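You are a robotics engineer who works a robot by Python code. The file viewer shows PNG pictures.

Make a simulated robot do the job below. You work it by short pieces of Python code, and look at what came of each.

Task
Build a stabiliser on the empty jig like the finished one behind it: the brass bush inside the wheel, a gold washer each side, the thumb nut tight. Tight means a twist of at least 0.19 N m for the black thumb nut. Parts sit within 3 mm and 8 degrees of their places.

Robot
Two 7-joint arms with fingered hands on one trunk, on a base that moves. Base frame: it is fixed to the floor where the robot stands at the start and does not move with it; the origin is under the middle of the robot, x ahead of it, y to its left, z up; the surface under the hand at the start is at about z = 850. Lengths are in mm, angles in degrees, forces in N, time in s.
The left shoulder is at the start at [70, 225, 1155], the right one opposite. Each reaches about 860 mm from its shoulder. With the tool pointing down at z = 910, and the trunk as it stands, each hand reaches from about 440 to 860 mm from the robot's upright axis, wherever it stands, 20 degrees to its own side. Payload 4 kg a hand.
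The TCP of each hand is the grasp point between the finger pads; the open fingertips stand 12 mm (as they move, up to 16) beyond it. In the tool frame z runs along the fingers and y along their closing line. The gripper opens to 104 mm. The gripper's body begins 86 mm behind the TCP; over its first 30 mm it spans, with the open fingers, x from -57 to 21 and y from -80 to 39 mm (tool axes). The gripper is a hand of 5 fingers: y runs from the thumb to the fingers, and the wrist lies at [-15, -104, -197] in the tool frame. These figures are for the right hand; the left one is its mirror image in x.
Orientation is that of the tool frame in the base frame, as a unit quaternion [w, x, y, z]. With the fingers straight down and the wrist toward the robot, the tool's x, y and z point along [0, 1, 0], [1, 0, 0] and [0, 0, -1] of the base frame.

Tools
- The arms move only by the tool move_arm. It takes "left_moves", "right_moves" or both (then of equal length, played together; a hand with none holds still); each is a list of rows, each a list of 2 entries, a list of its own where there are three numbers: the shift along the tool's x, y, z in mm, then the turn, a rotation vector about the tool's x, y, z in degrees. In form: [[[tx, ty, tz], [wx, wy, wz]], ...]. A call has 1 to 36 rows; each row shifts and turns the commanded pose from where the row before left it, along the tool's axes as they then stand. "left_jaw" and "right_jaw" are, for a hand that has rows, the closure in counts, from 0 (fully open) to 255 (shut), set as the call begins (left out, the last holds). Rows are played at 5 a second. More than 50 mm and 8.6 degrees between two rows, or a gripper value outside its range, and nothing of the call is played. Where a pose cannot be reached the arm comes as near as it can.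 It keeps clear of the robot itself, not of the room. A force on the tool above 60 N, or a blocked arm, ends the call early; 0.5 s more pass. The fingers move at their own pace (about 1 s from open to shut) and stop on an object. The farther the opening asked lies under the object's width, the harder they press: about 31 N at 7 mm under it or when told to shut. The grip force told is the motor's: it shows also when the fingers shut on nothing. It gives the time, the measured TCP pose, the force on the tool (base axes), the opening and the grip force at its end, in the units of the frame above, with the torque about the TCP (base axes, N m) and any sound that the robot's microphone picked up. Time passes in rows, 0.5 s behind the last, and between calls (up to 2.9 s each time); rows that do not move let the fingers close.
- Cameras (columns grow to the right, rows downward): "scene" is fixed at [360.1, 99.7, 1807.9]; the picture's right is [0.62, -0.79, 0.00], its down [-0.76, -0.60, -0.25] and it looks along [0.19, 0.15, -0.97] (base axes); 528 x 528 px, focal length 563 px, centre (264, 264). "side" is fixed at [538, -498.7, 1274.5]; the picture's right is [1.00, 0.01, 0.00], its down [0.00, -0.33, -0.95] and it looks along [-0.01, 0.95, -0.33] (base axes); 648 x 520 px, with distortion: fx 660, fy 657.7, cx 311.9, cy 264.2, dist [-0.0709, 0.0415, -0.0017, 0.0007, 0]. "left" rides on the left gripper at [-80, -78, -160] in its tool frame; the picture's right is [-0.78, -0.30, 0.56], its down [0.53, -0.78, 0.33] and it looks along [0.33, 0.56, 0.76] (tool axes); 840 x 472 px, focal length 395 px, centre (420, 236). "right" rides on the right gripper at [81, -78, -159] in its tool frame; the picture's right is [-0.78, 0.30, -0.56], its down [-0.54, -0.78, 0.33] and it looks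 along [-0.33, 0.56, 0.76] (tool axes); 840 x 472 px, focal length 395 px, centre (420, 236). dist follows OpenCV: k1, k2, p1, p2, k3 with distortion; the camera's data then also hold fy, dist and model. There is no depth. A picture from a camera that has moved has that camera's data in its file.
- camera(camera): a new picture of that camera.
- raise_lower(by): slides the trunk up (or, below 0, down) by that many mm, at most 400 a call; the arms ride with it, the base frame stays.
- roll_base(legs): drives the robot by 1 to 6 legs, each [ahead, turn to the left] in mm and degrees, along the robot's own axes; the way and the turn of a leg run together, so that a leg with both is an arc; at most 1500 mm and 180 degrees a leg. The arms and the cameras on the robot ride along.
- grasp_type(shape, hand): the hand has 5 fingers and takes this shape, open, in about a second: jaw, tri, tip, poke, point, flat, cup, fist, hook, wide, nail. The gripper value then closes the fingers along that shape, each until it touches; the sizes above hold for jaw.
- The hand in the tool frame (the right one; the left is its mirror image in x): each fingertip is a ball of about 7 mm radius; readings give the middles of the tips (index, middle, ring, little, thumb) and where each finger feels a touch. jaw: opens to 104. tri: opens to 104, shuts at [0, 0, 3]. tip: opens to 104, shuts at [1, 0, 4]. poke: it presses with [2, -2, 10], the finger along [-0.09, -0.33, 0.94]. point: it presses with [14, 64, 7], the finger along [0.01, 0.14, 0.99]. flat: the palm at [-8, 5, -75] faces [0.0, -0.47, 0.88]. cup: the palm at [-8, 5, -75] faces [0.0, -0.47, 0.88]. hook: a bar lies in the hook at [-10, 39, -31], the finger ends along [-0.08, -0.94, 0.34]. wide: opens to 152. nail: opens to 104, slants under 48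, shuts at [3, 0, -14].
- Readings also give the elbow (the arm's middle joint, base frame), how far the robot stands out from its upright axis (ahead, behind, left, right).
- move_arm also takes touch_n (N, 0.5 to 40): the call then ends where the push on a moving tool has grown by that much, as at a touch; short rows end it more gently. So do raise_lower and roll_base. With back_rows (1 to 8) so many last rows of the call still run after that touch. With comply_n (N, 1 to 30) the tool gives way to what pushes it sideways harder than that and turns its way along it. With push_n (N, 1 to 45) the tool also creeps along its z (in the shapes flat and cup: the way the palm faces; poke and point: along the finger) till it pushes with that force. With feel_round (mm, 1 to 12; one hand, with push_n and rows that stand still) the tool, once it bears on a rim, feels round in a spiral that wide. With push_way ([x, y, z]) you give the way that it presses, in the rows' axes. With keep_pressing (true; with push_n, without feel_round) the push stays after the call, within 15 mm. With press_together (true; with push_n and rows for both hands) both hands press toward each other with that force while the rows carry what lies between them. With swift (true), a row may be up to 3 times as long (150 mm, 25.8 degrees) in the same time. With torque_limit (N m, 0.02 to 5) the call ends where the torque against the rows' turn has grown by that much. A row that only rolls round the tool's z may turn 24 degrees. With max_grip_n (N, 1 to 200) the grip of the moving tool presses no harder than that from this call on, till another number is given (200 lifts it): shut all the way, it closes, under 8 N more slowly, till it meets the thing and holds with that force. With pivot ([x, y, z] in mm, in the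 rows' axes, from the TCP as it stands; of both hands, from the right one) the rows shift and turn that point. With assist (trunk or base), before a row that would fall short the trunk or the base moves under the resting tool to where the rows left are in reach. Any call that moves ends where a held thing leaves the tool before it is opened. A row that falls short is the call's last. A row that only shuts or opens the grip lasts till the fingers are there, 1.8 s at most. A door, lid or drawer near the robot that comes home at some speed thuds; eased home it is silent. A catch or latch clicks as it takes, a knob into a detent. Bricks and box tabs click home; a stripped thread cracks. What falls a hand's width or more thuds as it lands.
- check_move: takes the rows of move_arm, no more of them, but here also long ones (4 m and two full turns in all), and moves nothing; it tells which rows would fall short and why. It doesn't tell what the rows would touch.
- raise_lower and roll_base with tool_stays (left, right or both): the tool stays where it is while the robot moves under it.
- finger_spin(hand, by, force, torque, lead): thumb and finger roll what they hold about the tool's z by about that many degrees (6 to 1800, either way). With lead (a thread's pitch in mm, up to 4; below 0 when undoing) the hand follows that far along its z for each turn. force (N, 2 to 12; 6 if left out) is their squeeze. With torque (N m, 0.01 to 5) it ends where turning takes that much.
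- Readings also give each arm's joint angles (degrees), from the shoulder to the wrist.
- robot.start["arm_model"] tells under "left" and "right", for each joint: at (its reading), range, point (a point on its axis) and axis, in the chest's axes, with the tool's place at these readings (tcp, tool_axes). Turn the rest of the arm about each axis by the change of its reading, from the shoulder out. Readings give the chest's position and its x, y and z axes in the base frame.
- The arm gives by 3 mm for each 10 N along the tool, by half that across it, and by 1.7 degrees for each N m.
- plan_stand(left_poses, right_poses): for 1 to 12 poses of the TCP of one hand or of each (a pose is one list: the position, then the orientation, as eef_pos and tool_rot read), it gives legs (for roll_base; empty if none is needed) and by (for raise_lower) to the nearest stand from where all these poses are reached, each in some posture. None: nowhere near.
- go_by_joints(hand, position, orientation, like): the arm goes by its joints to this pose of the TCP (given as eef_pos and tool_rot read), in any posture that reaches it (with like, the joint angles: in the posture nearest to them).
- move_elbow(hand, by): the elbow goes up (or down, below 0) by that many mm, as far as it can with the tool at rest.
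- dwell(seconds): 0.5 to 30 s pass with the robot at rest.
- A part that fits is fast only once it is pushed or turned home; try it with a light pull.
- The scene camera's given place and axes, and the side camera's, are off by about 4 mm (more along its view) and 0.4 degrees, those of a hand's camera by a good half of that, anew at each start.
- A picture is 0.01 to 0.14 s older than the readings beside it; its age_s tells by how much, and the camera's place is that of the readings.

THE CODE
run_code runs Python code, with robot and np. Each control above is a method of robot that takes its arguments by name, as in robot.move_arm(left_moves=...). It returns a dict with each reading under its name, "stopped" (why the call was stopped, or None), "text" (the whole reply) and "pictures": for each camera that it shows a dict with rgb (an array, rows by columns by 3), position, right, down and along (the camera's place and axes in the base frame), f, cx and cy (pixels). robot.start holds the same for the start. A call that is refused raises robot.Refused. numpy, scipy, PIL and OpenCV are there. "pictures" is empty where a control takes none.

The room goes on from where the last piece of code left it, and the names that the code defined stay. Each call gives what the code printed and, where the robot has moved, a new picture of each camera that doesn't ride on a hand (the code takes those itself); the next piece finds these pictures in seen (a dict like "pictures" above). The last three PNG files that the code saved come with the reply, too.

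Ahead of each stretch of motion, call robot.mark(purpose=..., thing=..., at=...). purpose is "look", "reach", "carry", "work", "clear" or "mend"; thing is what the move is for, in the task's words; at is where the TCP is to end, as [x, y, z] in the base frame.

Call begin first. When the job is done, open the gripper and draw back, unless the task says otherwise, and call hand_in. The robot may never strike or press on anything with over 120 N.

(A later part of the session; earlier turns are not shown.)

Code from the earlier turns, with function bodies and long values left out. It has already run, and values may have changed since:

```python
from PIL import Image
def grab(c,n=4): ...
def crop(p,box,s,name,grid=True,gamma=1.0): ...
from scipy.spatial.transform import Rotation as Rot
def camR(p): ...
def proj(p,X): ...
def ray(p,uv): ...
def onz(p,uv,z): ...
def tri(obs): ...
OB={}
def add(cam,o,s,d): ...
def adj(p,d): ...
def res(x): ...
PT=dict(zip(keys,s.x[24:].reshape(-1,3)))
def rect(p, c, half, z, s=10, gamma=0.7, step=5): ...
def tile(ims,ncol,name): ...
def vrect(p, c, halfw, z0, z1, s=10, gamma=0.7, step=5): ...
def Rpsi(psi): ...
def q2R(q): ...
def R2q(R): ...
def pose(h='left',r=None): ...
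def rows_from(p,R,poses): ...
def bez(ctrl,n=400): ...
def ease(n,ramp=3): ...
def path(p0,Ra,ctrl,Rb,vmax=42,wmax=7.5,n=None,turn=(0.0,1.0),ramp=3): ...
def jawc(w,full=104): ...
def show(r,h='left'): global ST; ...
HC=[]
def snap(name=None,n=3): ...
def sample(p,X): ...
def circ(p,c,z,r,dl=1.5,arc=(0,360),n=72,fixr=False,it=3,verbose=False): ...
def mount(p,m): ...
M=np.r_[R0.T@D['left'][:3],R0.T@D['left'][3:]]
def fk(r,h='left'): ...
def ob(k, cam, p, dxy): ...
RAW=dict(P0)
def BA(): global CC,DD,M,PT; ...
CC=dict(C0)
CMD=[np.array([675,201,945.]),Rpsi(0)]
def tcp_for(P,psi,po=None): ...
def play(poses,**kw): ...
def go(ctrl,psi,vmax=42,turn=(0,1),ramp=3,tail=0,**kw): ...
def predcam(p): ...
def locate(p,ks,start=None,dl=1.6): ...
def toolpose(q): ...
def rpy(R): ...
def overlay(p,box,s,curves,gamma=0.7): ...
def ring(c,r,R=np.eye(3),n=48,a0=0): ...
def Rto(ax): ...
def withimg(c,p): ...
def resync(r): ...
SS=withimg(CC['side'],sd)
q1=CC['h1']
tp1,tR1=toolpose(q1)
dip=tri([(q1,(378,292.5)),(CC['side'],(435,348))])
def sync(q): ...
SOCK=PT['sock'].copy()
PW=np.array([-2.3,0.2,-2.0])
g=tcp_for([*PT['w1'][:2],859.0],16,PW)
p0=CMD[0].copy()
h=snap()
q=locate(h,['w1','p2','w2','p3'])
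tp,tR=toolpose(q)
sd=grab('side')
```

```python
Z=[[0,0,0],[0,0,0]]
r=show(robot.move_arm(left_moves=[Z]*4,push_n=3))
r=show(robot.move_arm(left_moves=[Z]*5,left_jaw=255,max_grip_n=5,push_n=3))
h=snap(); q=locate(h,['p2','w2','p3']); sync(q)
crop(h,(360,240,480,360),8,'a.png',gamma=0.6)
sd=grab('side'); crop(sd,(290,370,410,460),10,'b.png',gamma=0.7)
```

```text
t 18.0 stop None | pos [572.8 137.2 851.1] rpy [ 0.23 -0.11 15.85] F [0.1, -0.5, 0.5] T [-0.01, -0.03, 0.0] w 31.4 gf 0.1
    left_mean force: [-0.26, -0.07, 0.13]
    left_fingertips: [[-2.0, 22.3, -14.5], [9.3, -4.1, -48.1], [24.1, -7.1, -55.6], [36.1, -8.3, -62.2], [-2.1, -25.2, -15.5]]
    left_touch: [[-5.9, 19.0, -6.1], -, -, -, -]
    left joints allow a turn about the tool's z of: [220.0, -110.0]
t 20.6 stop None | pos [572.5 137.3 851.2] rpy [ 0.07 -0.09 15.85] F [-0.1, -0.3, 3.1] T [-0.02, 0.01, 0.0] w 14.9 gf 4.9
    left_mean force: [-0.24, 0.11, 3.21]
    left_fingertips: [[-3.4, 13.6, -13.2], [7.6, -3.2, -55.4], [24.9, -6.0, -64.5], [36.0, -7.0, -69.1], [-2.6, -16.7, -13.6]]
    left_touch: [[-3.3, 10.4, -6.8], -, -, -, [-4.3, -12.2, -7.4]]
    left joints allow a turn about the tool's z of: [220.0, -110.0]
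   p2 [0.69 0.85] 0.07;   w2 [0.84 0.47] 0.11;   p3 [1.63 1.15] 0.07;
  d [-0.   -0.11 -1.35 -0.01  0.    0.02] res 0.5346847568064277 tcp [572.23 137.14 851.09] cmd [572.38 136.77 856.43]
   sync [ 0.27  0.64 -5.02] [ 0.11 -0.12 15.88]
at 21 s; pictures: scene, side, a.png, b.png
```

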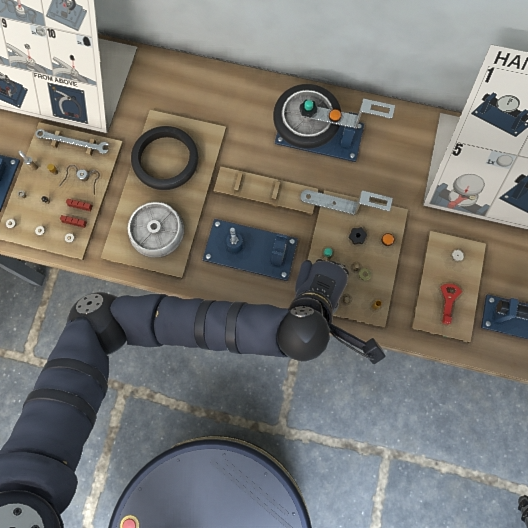

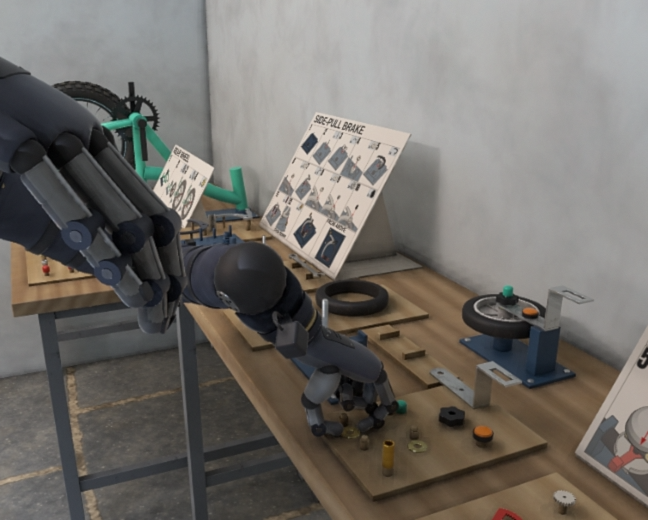

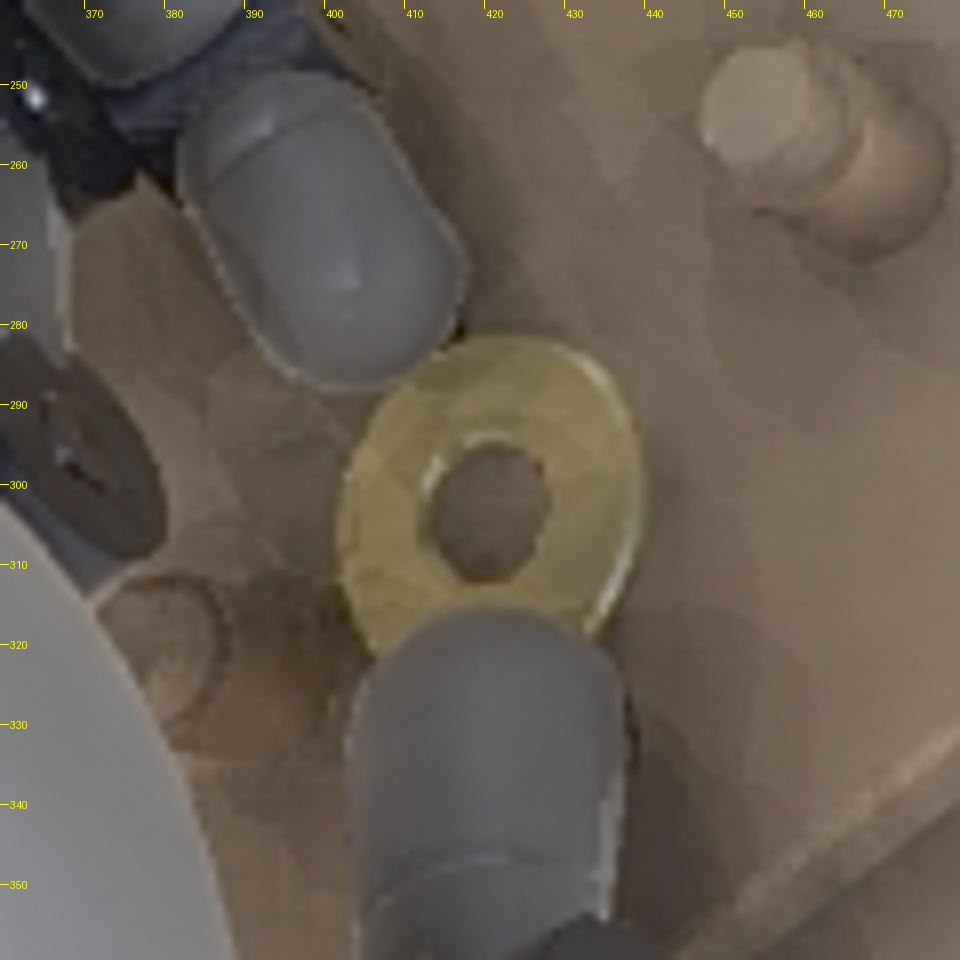

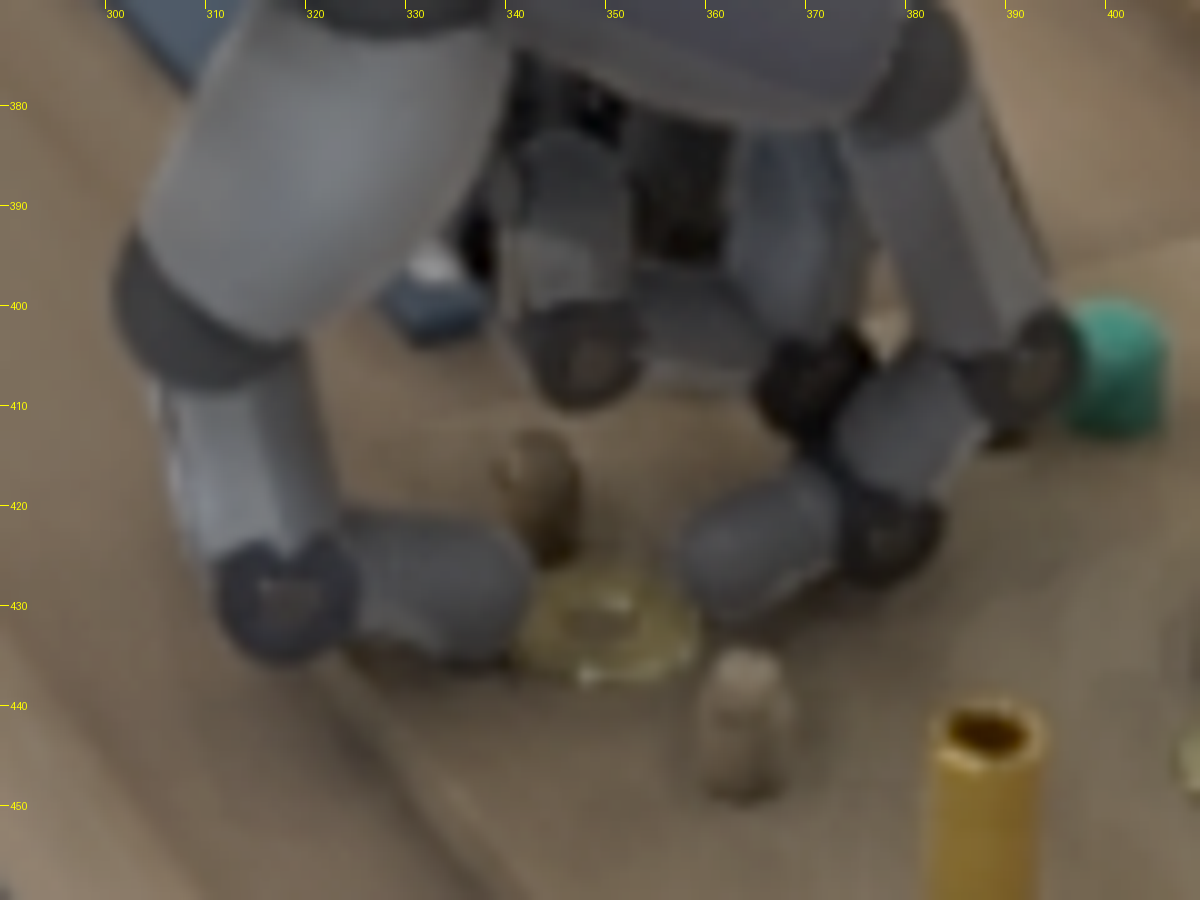

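```python
tp,tR=toolpose(q)
c,rr,e=circ(q,PT['w1']+[-1,0,0],PT['w1'][2],4.5,1.0); print(c,rr,e)
WT=tR.T@(c-tp); print('washer in tool',WT)
BT=np.r_[SOCK[:2],942.8]
robot.mark(purpose='carry',thing='first gold washer',at=list(np.round(tcp_for(BT,16,WT))))
g=tcp_for(BT+[0,0,8],16,WT)
p0=CMD[0].copy()
lift=[(p0+[0,0,z],CMD[1]) for z in (6,14,22)]
ps=path(lift[-1][0],CMD[1],[p0+[0,0,70],[570,180,965],g+[3,-25,22],g],Rpsi(16),vmax=30,ramp=2.5)
r=play(lift+ps)
h=snap(); q=locate(h,['jB','jD','jC']); sync(q)
crop(h,(360,240,540,380),6,'a.png',gamma=0.6)
sd=grab('side'); crop(sd,(280,260,380,360),10,'b.png',gamma=0.7)
```

```text
[572.3  133.63 856.54] 4.567747433447081 0.060333065950880005
washer in tool [-3.53 -1.36 -5.15]
t 23.9 stop None | pos [545.1 319.4 944.1] rpy [ 0.09  0.07 15.85] F [-0.2, 0.3, -0.4] T [-0.02, 0.0, 0.0] w 14.6 gf 5.1
    left_fingertips: [[-3.4, 13.6, -13.2], [7.6, -3.2, -55.4], [24.9, -6.0, -64.5], [36.0, -7.0, -69.1], [-2.6, -16.7, -13.6]]
    left_touch: [[-3.1, 9.2, -6.6], -, -, -, [-3.5, -11.8, -7.3]]
    left joints allow a turn about the tool's z of: [210.0, -120.0]
   cmd [545.15 321.51 945.65] fk [545.21 319.98 944.71]
   jB [-0.77  1.61] 0.05;   jD [-0.33  1.1 ] 0.06;   jC [-0.23  1.3 ] 0.05;
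  d [ 0.61 -1.01 -0.94 -0.02 -0.01 -0.04] res 0.1380175212303243 tcp [544.84 320.24 944.72] cmd [545.15 321.51 945.65]
   sync [-0.15 -0.85 -0.63] [ 0.23  0.01 15.79]
at 24 s; pictures: scene, side, a.png, b.png
```

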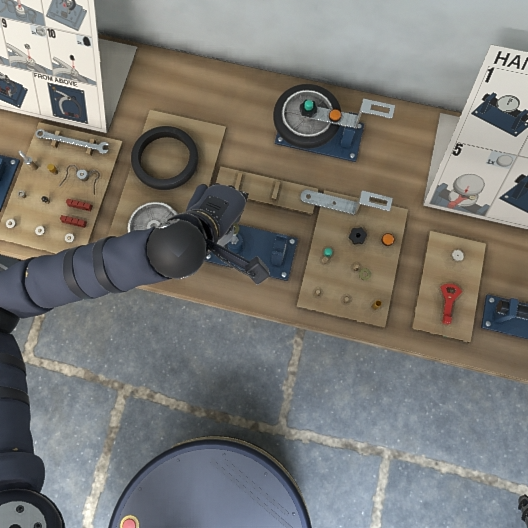

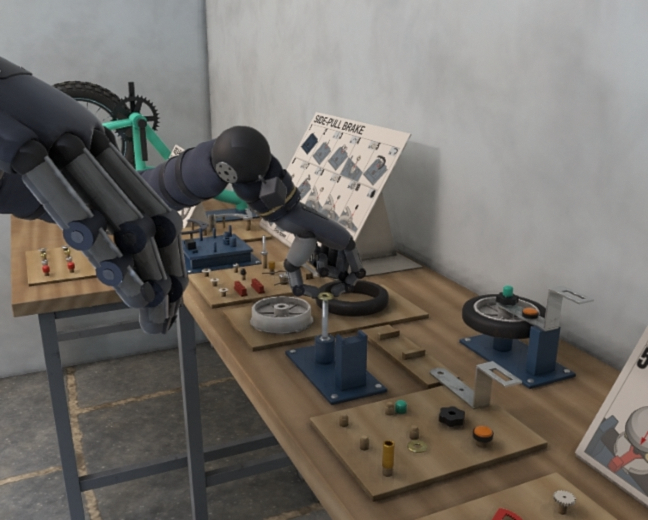

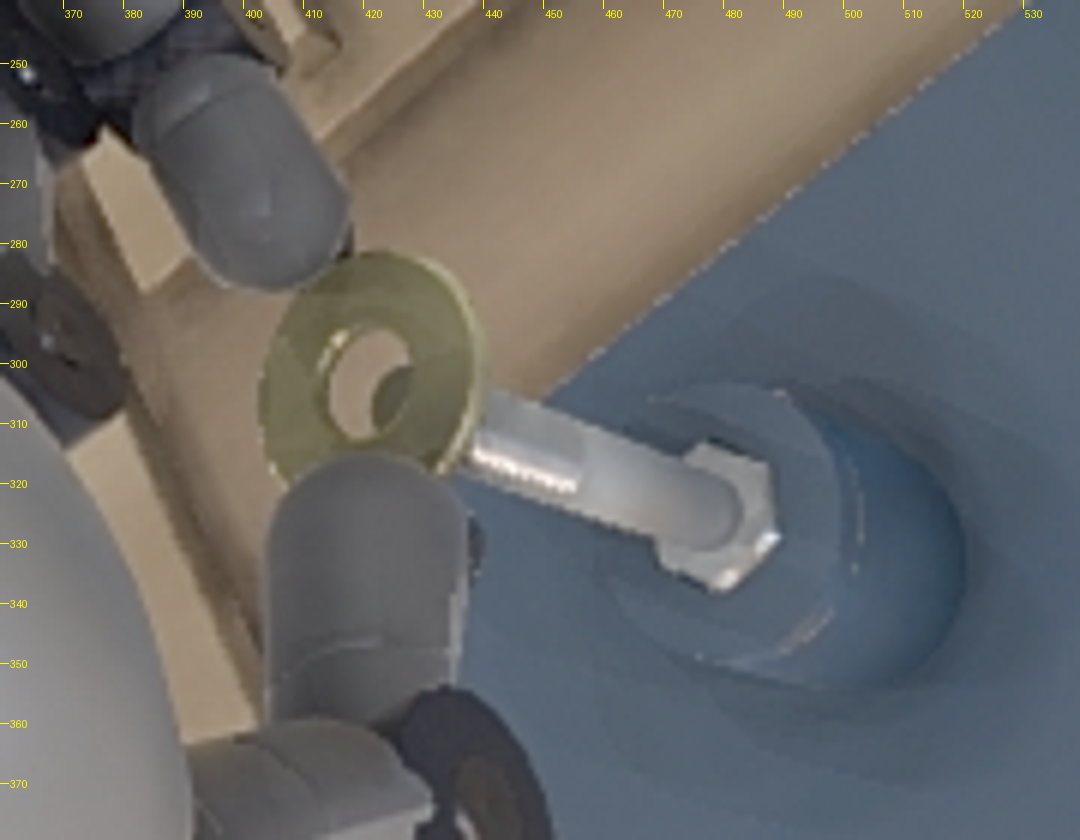

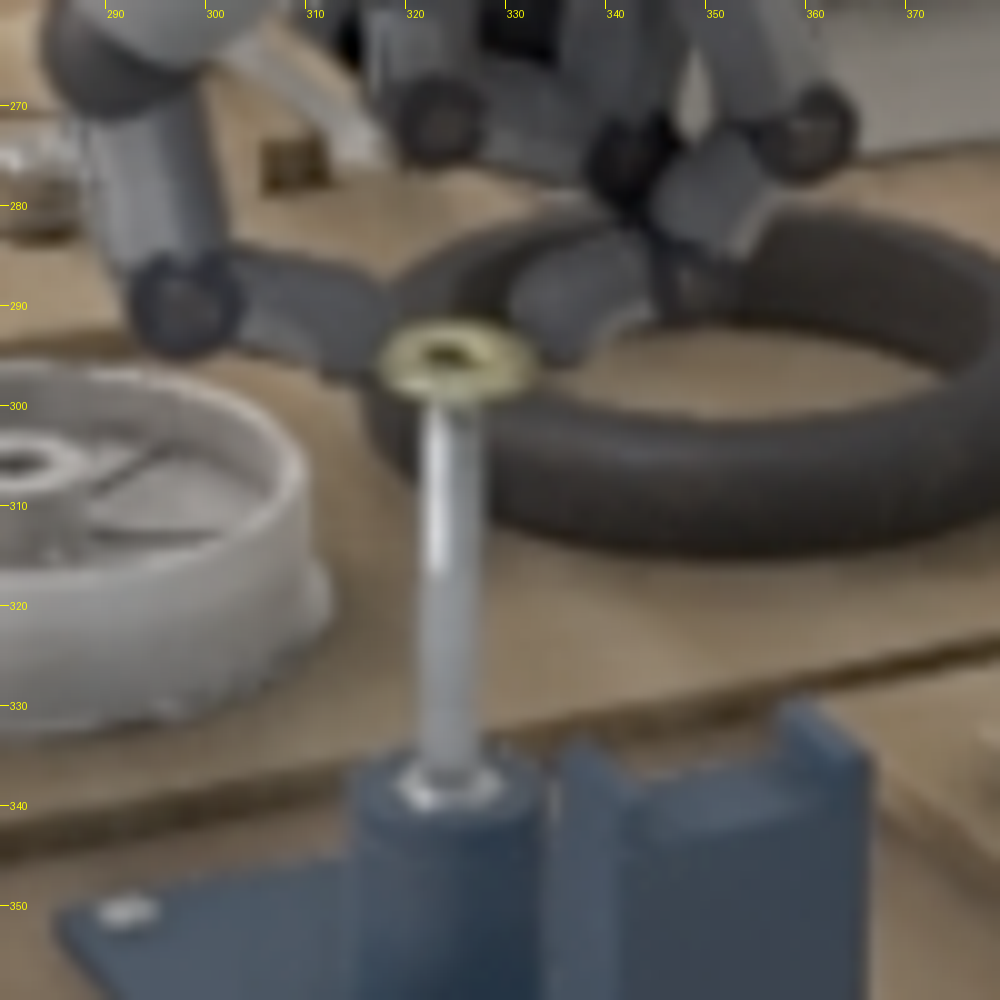

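```python
tp,tR=toolpose(q); SS=withimg(CC['side'],sd)
w=tp+tR@WT; print('pred',w)
wc,rr,e=circ(q,w,w[2],4.55,0.8); print(wc,rr,e)
wo,rr,e=circ(q,w,w[2],10.75,0.8); print(wo,rr,e)
print('tri',tri([(q,proj(q,wc)),(SS,(280+459/10,260+357/10))]))
cur=[(ring(wc,4.55),'red'),(ring(wc,10.75),'red'),(ring(BT,3.2),'lime'),(ring(BT-[0,0,10],4),'lime'),(ring(BT-[0,0,30],4),'lime'),(ring(SOCK,4),'lime'),(ring(SOCK,13.7),'lime')]
tile([overlay(q,(390,270,510,360),10,cur),overlay(SS,(305,280,345,370),10,cur)],2,'a.png')
Image.open('a.png').crop((0,0,1600,900)).save('a.png')
```

```text
pred [544.65 316.87 950.16]
[545.2  316.76 950.16] 4.624500580623491 0.04223066100247429
[545.21 316.61 950.16] 10.256336434038273 0.0360943762451221
tri [546.11 318.14 948.15]
at 24 s; pictures: a.png
```

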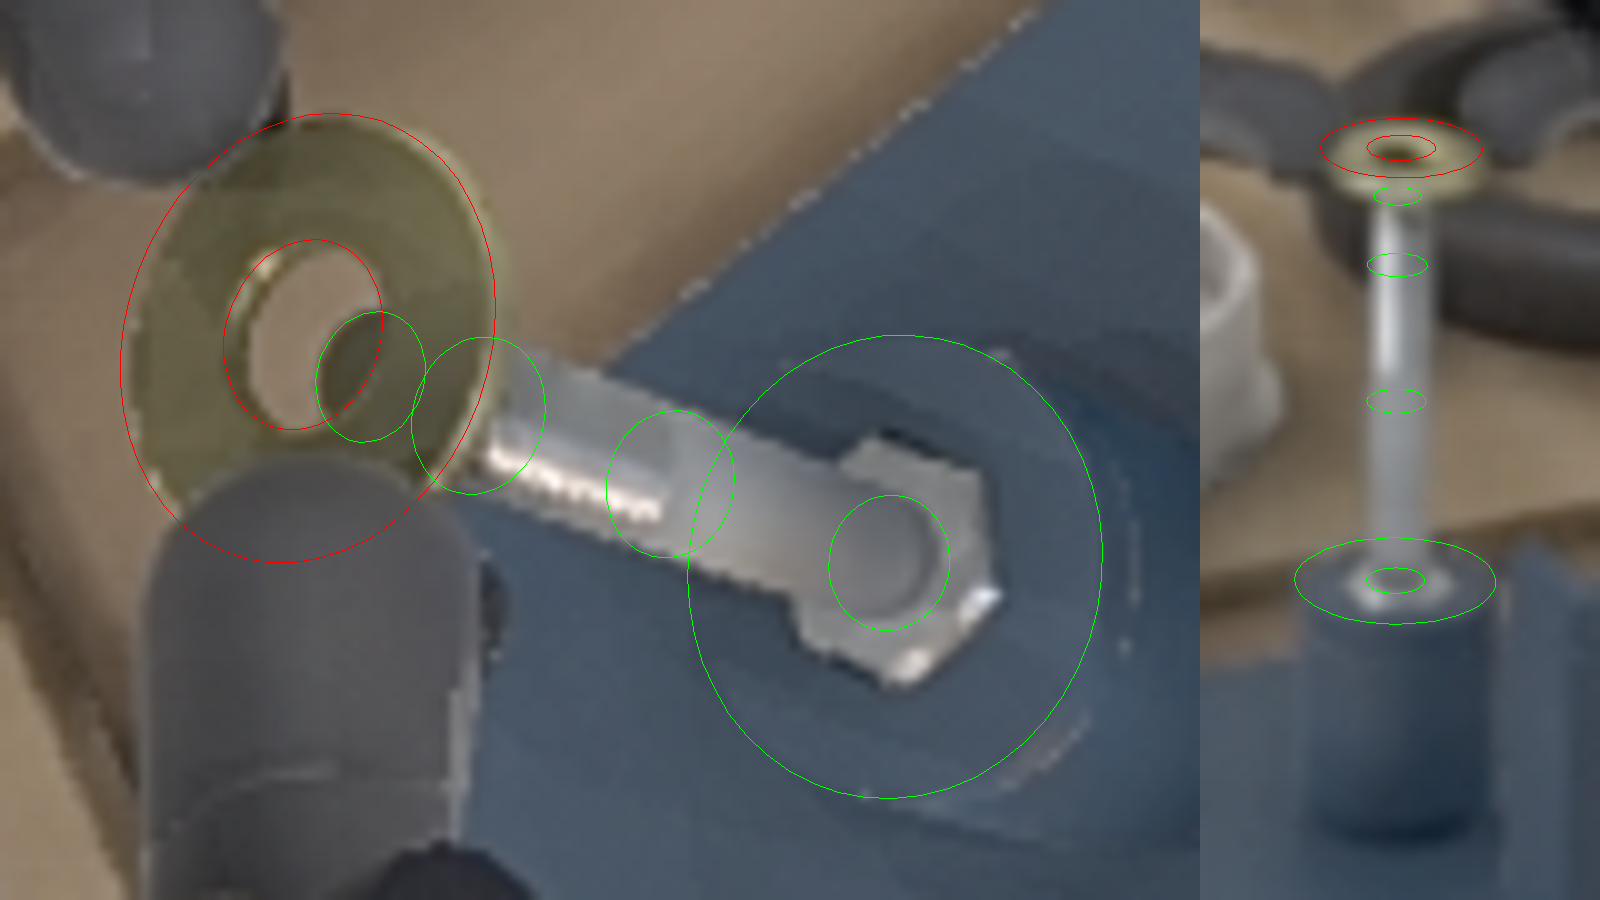

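```python
p0=CMD[0]+[-0.75,0.55,0]
r=play([(p0-[0,0,z],CMD[1]) for z in [1,3,5,7,9,12,16,21,26,31,36,41,45,47]],touch_n=2.0)
h=snap(); q=locate(h,['jB','jD']); sync(q)
crop(h,(340,240,520,380),6,'a.png',gamma=0.6)
sd=grab('side'); crop(sd,(280,280,380,370),10,'b.png',gamma=0.7)
```

```text
t 27.1 stop None | pos [545.  321.2 899.6] rpy [ 0.23 -0.11 15.85] F [0.3, -0.6, 0.1] T [0.01, -0.02, -0.03] w 14.1 gf 5.0
    left_fingertips: [[-3.4, 13.6, -13.2], [7.0, -3.3, -57.0], [24.6, -4.5, -64.1], [36.6, -6.3, -69.8], [-2.2, -17.7, -14.2]]
    left_touch: [[-3.1, 9.9, -6.5], -, -, -, [-3.4, -12.3, -7.1]]
    left joints allow a turn about the tool's z of: [210.0, -120.0]
   cmd [544.24 321.21 898.03] fk [544.17 321.3  897.09]
   jB [-0.21  0.13] 0.05;   jD [-0.21  0.13] 0.05;
  d [ 0.19 -0.12  0.01 -0.   -0.   -0.  ] res 0.007496931430978293 tcp [544.22 320.73 897.25] cmd [544.24 321.21 898.03]
   sync [ 0.37 -0.17 -0.44] [ 0.18 -0.06 15.78]
at 27 s; pictures: scene, side, a.png, b.png
```

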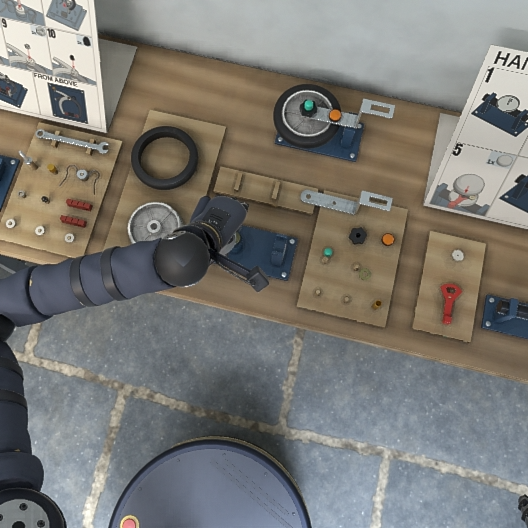

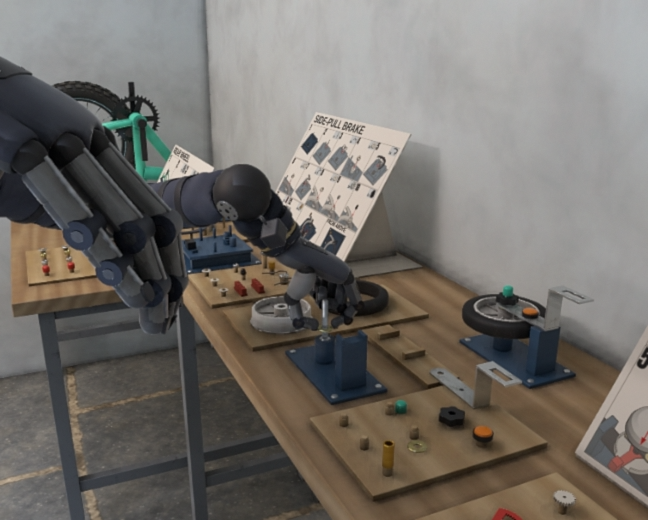

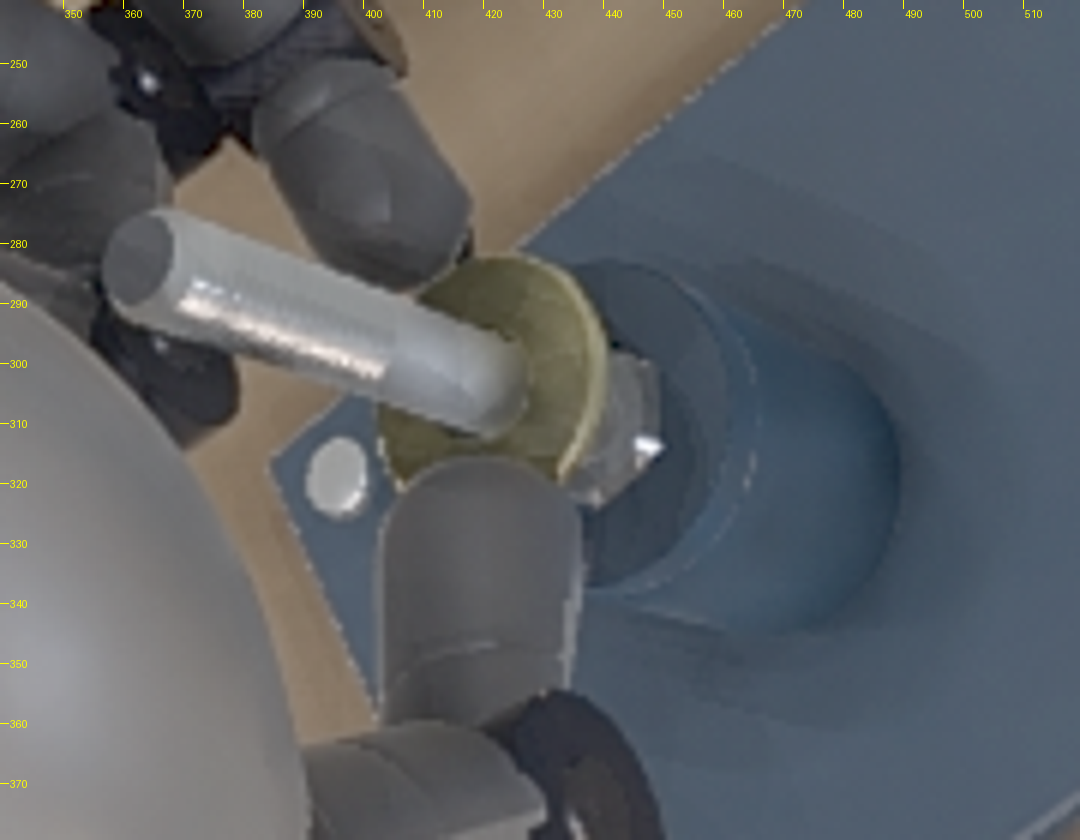

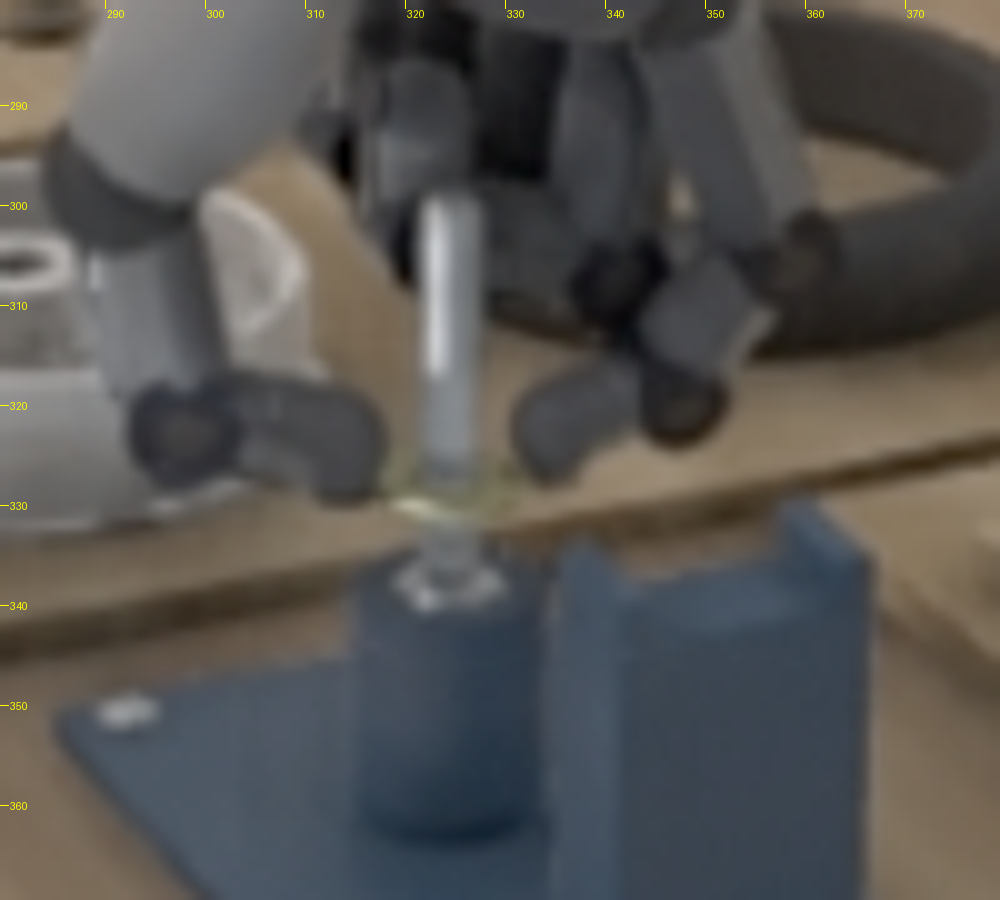

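```python
p0=CMD[0].copy()
r=play([(p0-[0,0,z],CMD[1]) for z in [4,8,11]])
robot.mark(purpose='clear',thing='first gold washer',at=list(np.round(CMD[0]+[0,0,65])))
r=play([(CMD[0],CMD[1])],left_jaw=jawc(25))
def Rtilt(psi,a): return Rpsi(psi)@Rot.from_euler('x',a,degrees=True).as_matrix()
Rg=Rtilt(16,-4.5)
PO=np.array([-3.0,-0.4,-10.6])
g=np.r_[PT['bush'][:2],884.5]-Rg@PO
robot.mark(purpose='reach',thing='brass bush',at=list(np.round(g)))
p0=CMD[0].copy()
r=go([p0+[0,0,45],p0+[0,0,78],[560,255,980],[600,90,960],g+[0,0,45],g],Rg,vmax=36,turn=(0.3,0.8))
h=snap(); q=locate(h,['w2']); sync(q)
crop(h,(340,220,520,380),6,'a.png',gamma=0.6)
sd=grab('side'); crop(sd,(290,290,440,490),6,'b.png',gamma=0.7)
```

```text
t 28.0 stop None | pos [545.1 320.8 885.8] rpy [ 0.16 -0.02 15.85] F [-0.4, -0.2, 0.2] T [-0.01, -0.04, -0.01] w 14.1 gf 4.9
    left_fingertips: [[-3.4, 13.6, -13.2], [7.0, -3.3, -57.0], [24.6, -4.5, -64.1], [36.6, -6.3, -69.8], [-2.2, -17.7, -14.2]]
    left_touch: [[-2.1, 9.8, -7.3], -, -, -, [-3.1, -11.8, -7.2]]
    left joints allow a turn about the tool's z of: [210.0, -120.0]
   cmd [544.61 321.04 886.58] fk [543.92 321.52 886.63]
t 29.3 stop None | pos [545.  320.6 886.2] rpy [ 0.16 -0.02 15.85] F [-1.1, 0.6, -0.2] T [-0.02, -0.02, 0.0] w 24.7 gf 0.0
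    left_mean force: [0.29, -0.02, 0.19]
    left_fingertips: [[-2.0, 19.8, -14.8], [7.5, -3.4, -48.0], [25.1, -7.7, -56.8], [36.9, -8.9, -64.3], [-2.4, -20.5, -15.0]]
    left joints allow a turn about the tool's z of: [210.0, -120.0]
   cmd [544.61 321.04 886.58] fk [543.96 321.81 886.82]
t 32.6 stop None | pos [607.   63.8 874.2] rpy [-0.13 -4.4  16.04] F [0.2, 0.6, -0.1] T [0.0, 0.01, 0.01] w 24.7 gf 0.1
    left_fingertips: [[-2.0, 19.8, -14.8], [8.3, -3.0, -47.6], [24.6, -7.7, -54.5], [36.1, -9.1, -61.8], [-2.4, -20.5, -15.0]]
    left joints allow a turn about the tool's z of: [170.0, -110.0]
   cmd [608.    64.15 873.96] fk [607.83  63.39 873.56]
   w2 [-0.79  0.71] 0.0;
  d [ 0.76 -0.57 -0.07 -0.01 -0.01 -0.01] res 0.036481649601341815 tcp [607.27  63.94 873.65] cmd [608.    64.15 873.96]
   sync [-1.06 -0.48 -0.66] [-0.06 -4.36 16.01]
at 33 s; pictures: scene, side, a.png, b.png
```

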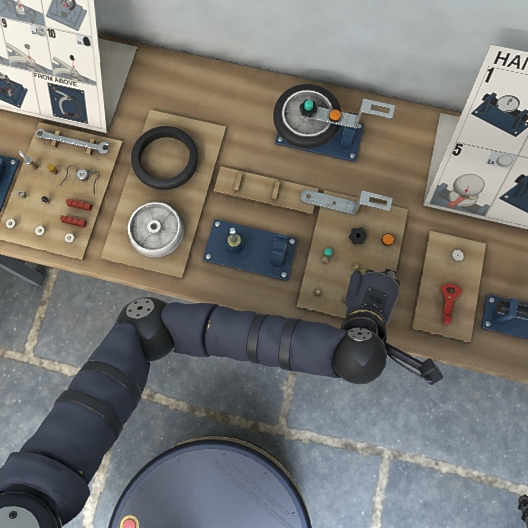

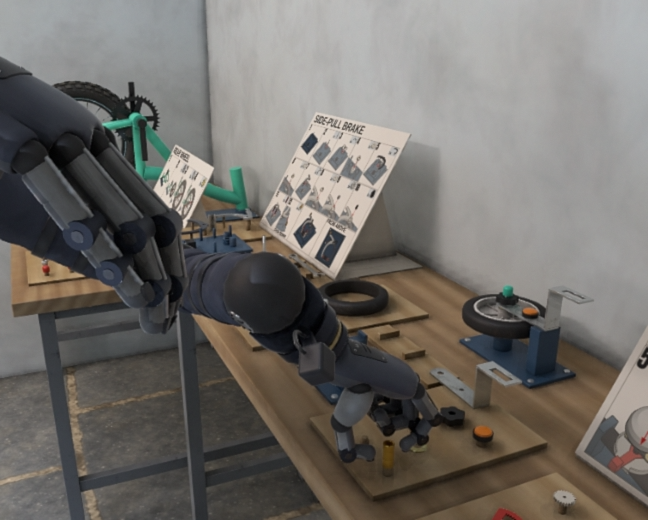

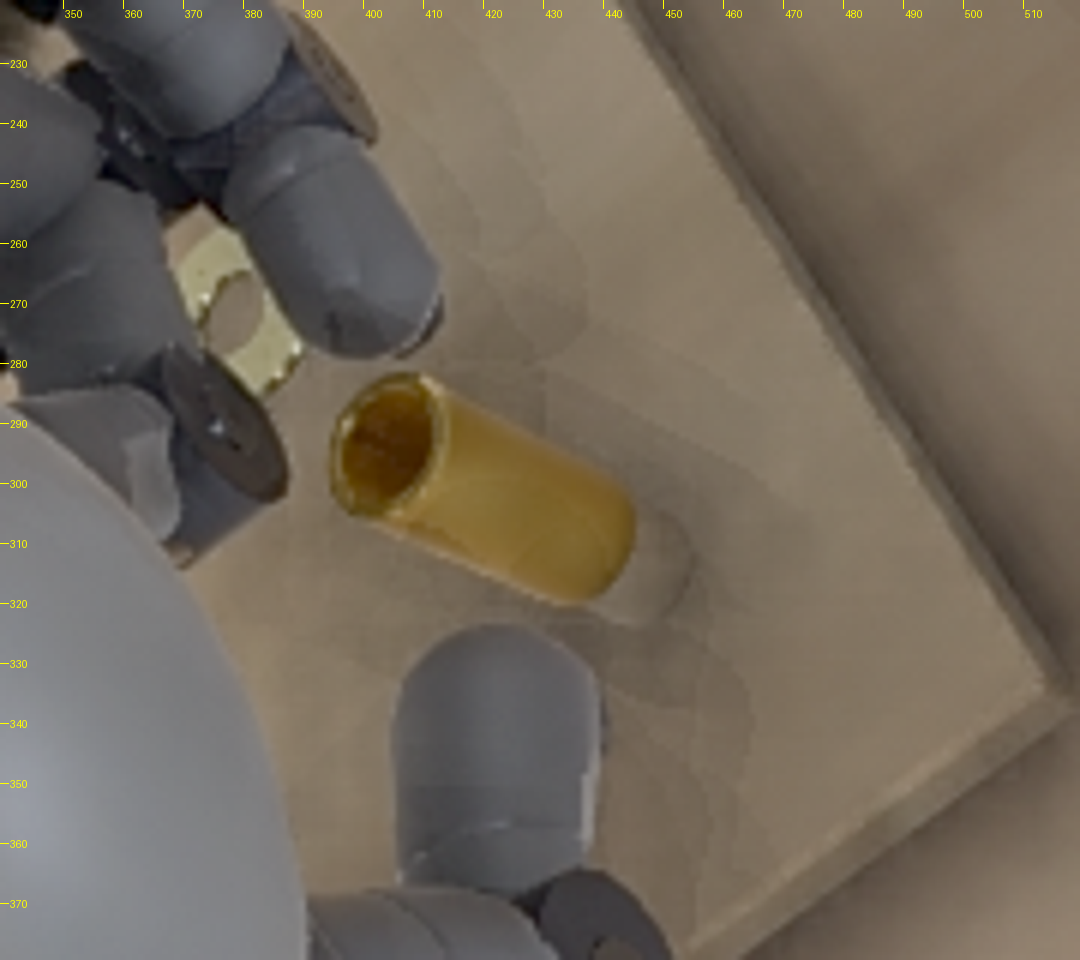

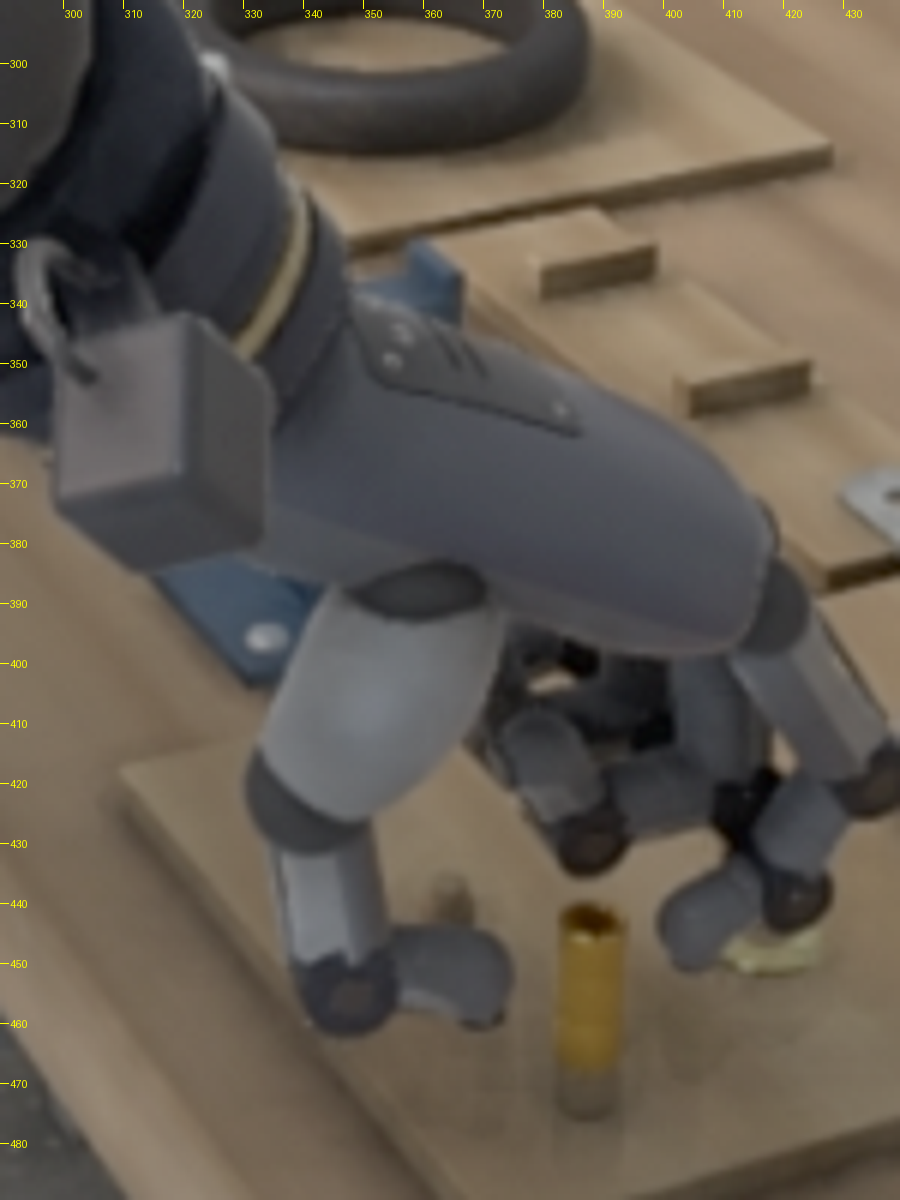

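```python
tp,tR=toolpose(q)
c,rr,e=circ(q,PT['bush'],PT['bush'][2],4.3,0.8); print(c,rr,e)
b=tR.T@(np.r_[c[:2],884.5]-tp); print('bush in tool',b)
dl=(b-np.array([-3.0,-0.8,b[2]])); print(dl)
p1=CMD[0]+CMD[1]@dl
r=play([(p1,CMD[1])]*4,left_jaw=255,max_grip_n=7)
h=snap(); q=mount(h,M)
crop(h,(340,220,520,380),6,'a.png',gamma=0.6)
```

```text
[607.19  59.43 892.12] 4.942533933567546 0.03969442439459826
bush in tool [ -4.17  -0.07 -11.23]
[-1.17  0.73  0.  ]
t 33.9 stop None | pos [608.3  63.1 873.9] rpy [-0.13 -4.4  15.94] F [0.3, -0.5, -0.3] T [-0.01, -0.02, 0.05] w 7.7 gf 6.9
    left_mean force: [-0.13, -0.18, 0.28]
    left_fingertips: [[-4.6, 9.0, -14.1], [7.9, -3.5, -48.8], [24.7, -6.7, -58.2], [36.3, -8.0, -64.3], [-3.8, -12.9, -15.8]]
    left_touch: [[-3.6, 4.0, -13.0], -, -, -, [-3.1, -7.2, -14.1]]
    left joints allow a turn about the tool's z of: [160.0, -110.0]
   cmd [607.95  62.75 873.36] fk [609.52  62.73 874.34]
at 34 s; pictures: scene, side, a.png
```

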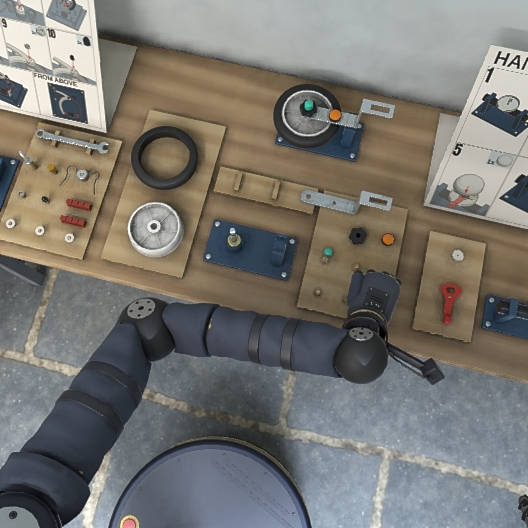

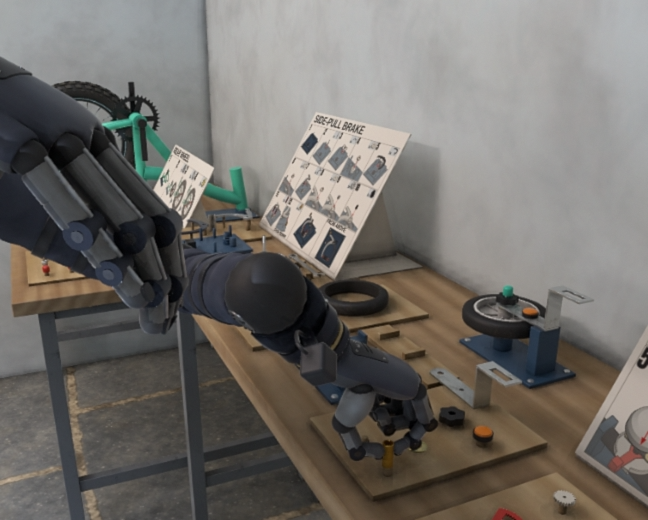

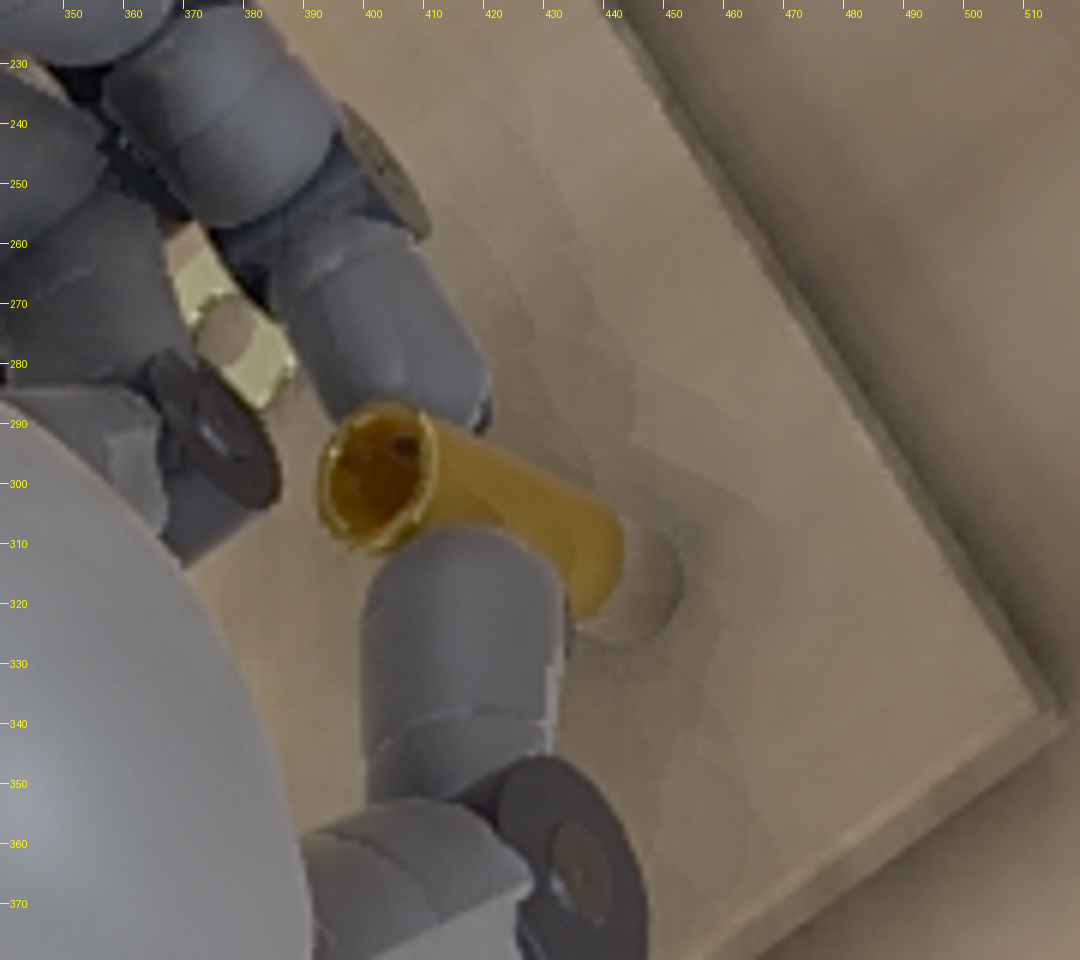

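```python
p0=CMD[0].copy()
g=np.r_[BT[:2],943+7+20.5]-CMD[1]@np.array([-3.2,-1.3,-11.2])
robot.mark(purpose='carry',thing='brass bush',at=list(np.round(g-[0,0,60])))
lift=[(p0+[0,0,z],CMD[1]) for z in (3,8,16)]
ps=path(lift[-1][0],CMD[1],[p0+[0,0,65],[595,120,975],g+[5,-30,18],g],CMD[1],vmax=34,ramp=2.5)
r=play(lift+ps)
h=snap(); q=locate(h,['jB','jD','jC']); sync(q)
crop(h,(370,260,530,360),8,'a.png',gamma=0.6)
sd=grab('side'); crop(sd,(290,250,370,350),10,'b.png',gamma=0.7)
```

```text
t 37.4 stop None | pos [546.6 320.6 960.6] rpy [-0.29 -4.38 15.95] F [0.2, 0.3, -0.7] T [0.0, -0.01, -0.03] w 5.5 gf 7.1
    left_fingertips: [[-4.2, 8.5, -13.2], [7.1, -3.2, -57.7], [24.7, -4.8, -66.0], [37.7, -6.4, -70.4], [-3.5, -13.2, -15.5]]
    left_touch: [[-3.6, 4.6, -12.5], -, -, -, [-3.0, -6.7, -14.1]]
    left joints allow a turn about the tool's z of: [220.0, -110.0]
   cmd [546.02 321.42 959.44] fk [548.15 320.21 960.5 ]
   jB [-0.65  1.14] 0.05;   jD [-0.29  0.6 ] 0.06;   jC [-0.12  0.8 ] 0.04;
  d [ 0.59 -0.53 -0.99 -0.01 -0.01 -0.02] res 0.09347199223657299 tcp [546.29 321.38 960.84] cmd [546.02 321.42 959.44]
   sync [ 0.4  -0.42  1.19] [-0.09 -4.45 15.9 ]
at 37 s; pictures: scene, side, a.png, b.png
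```

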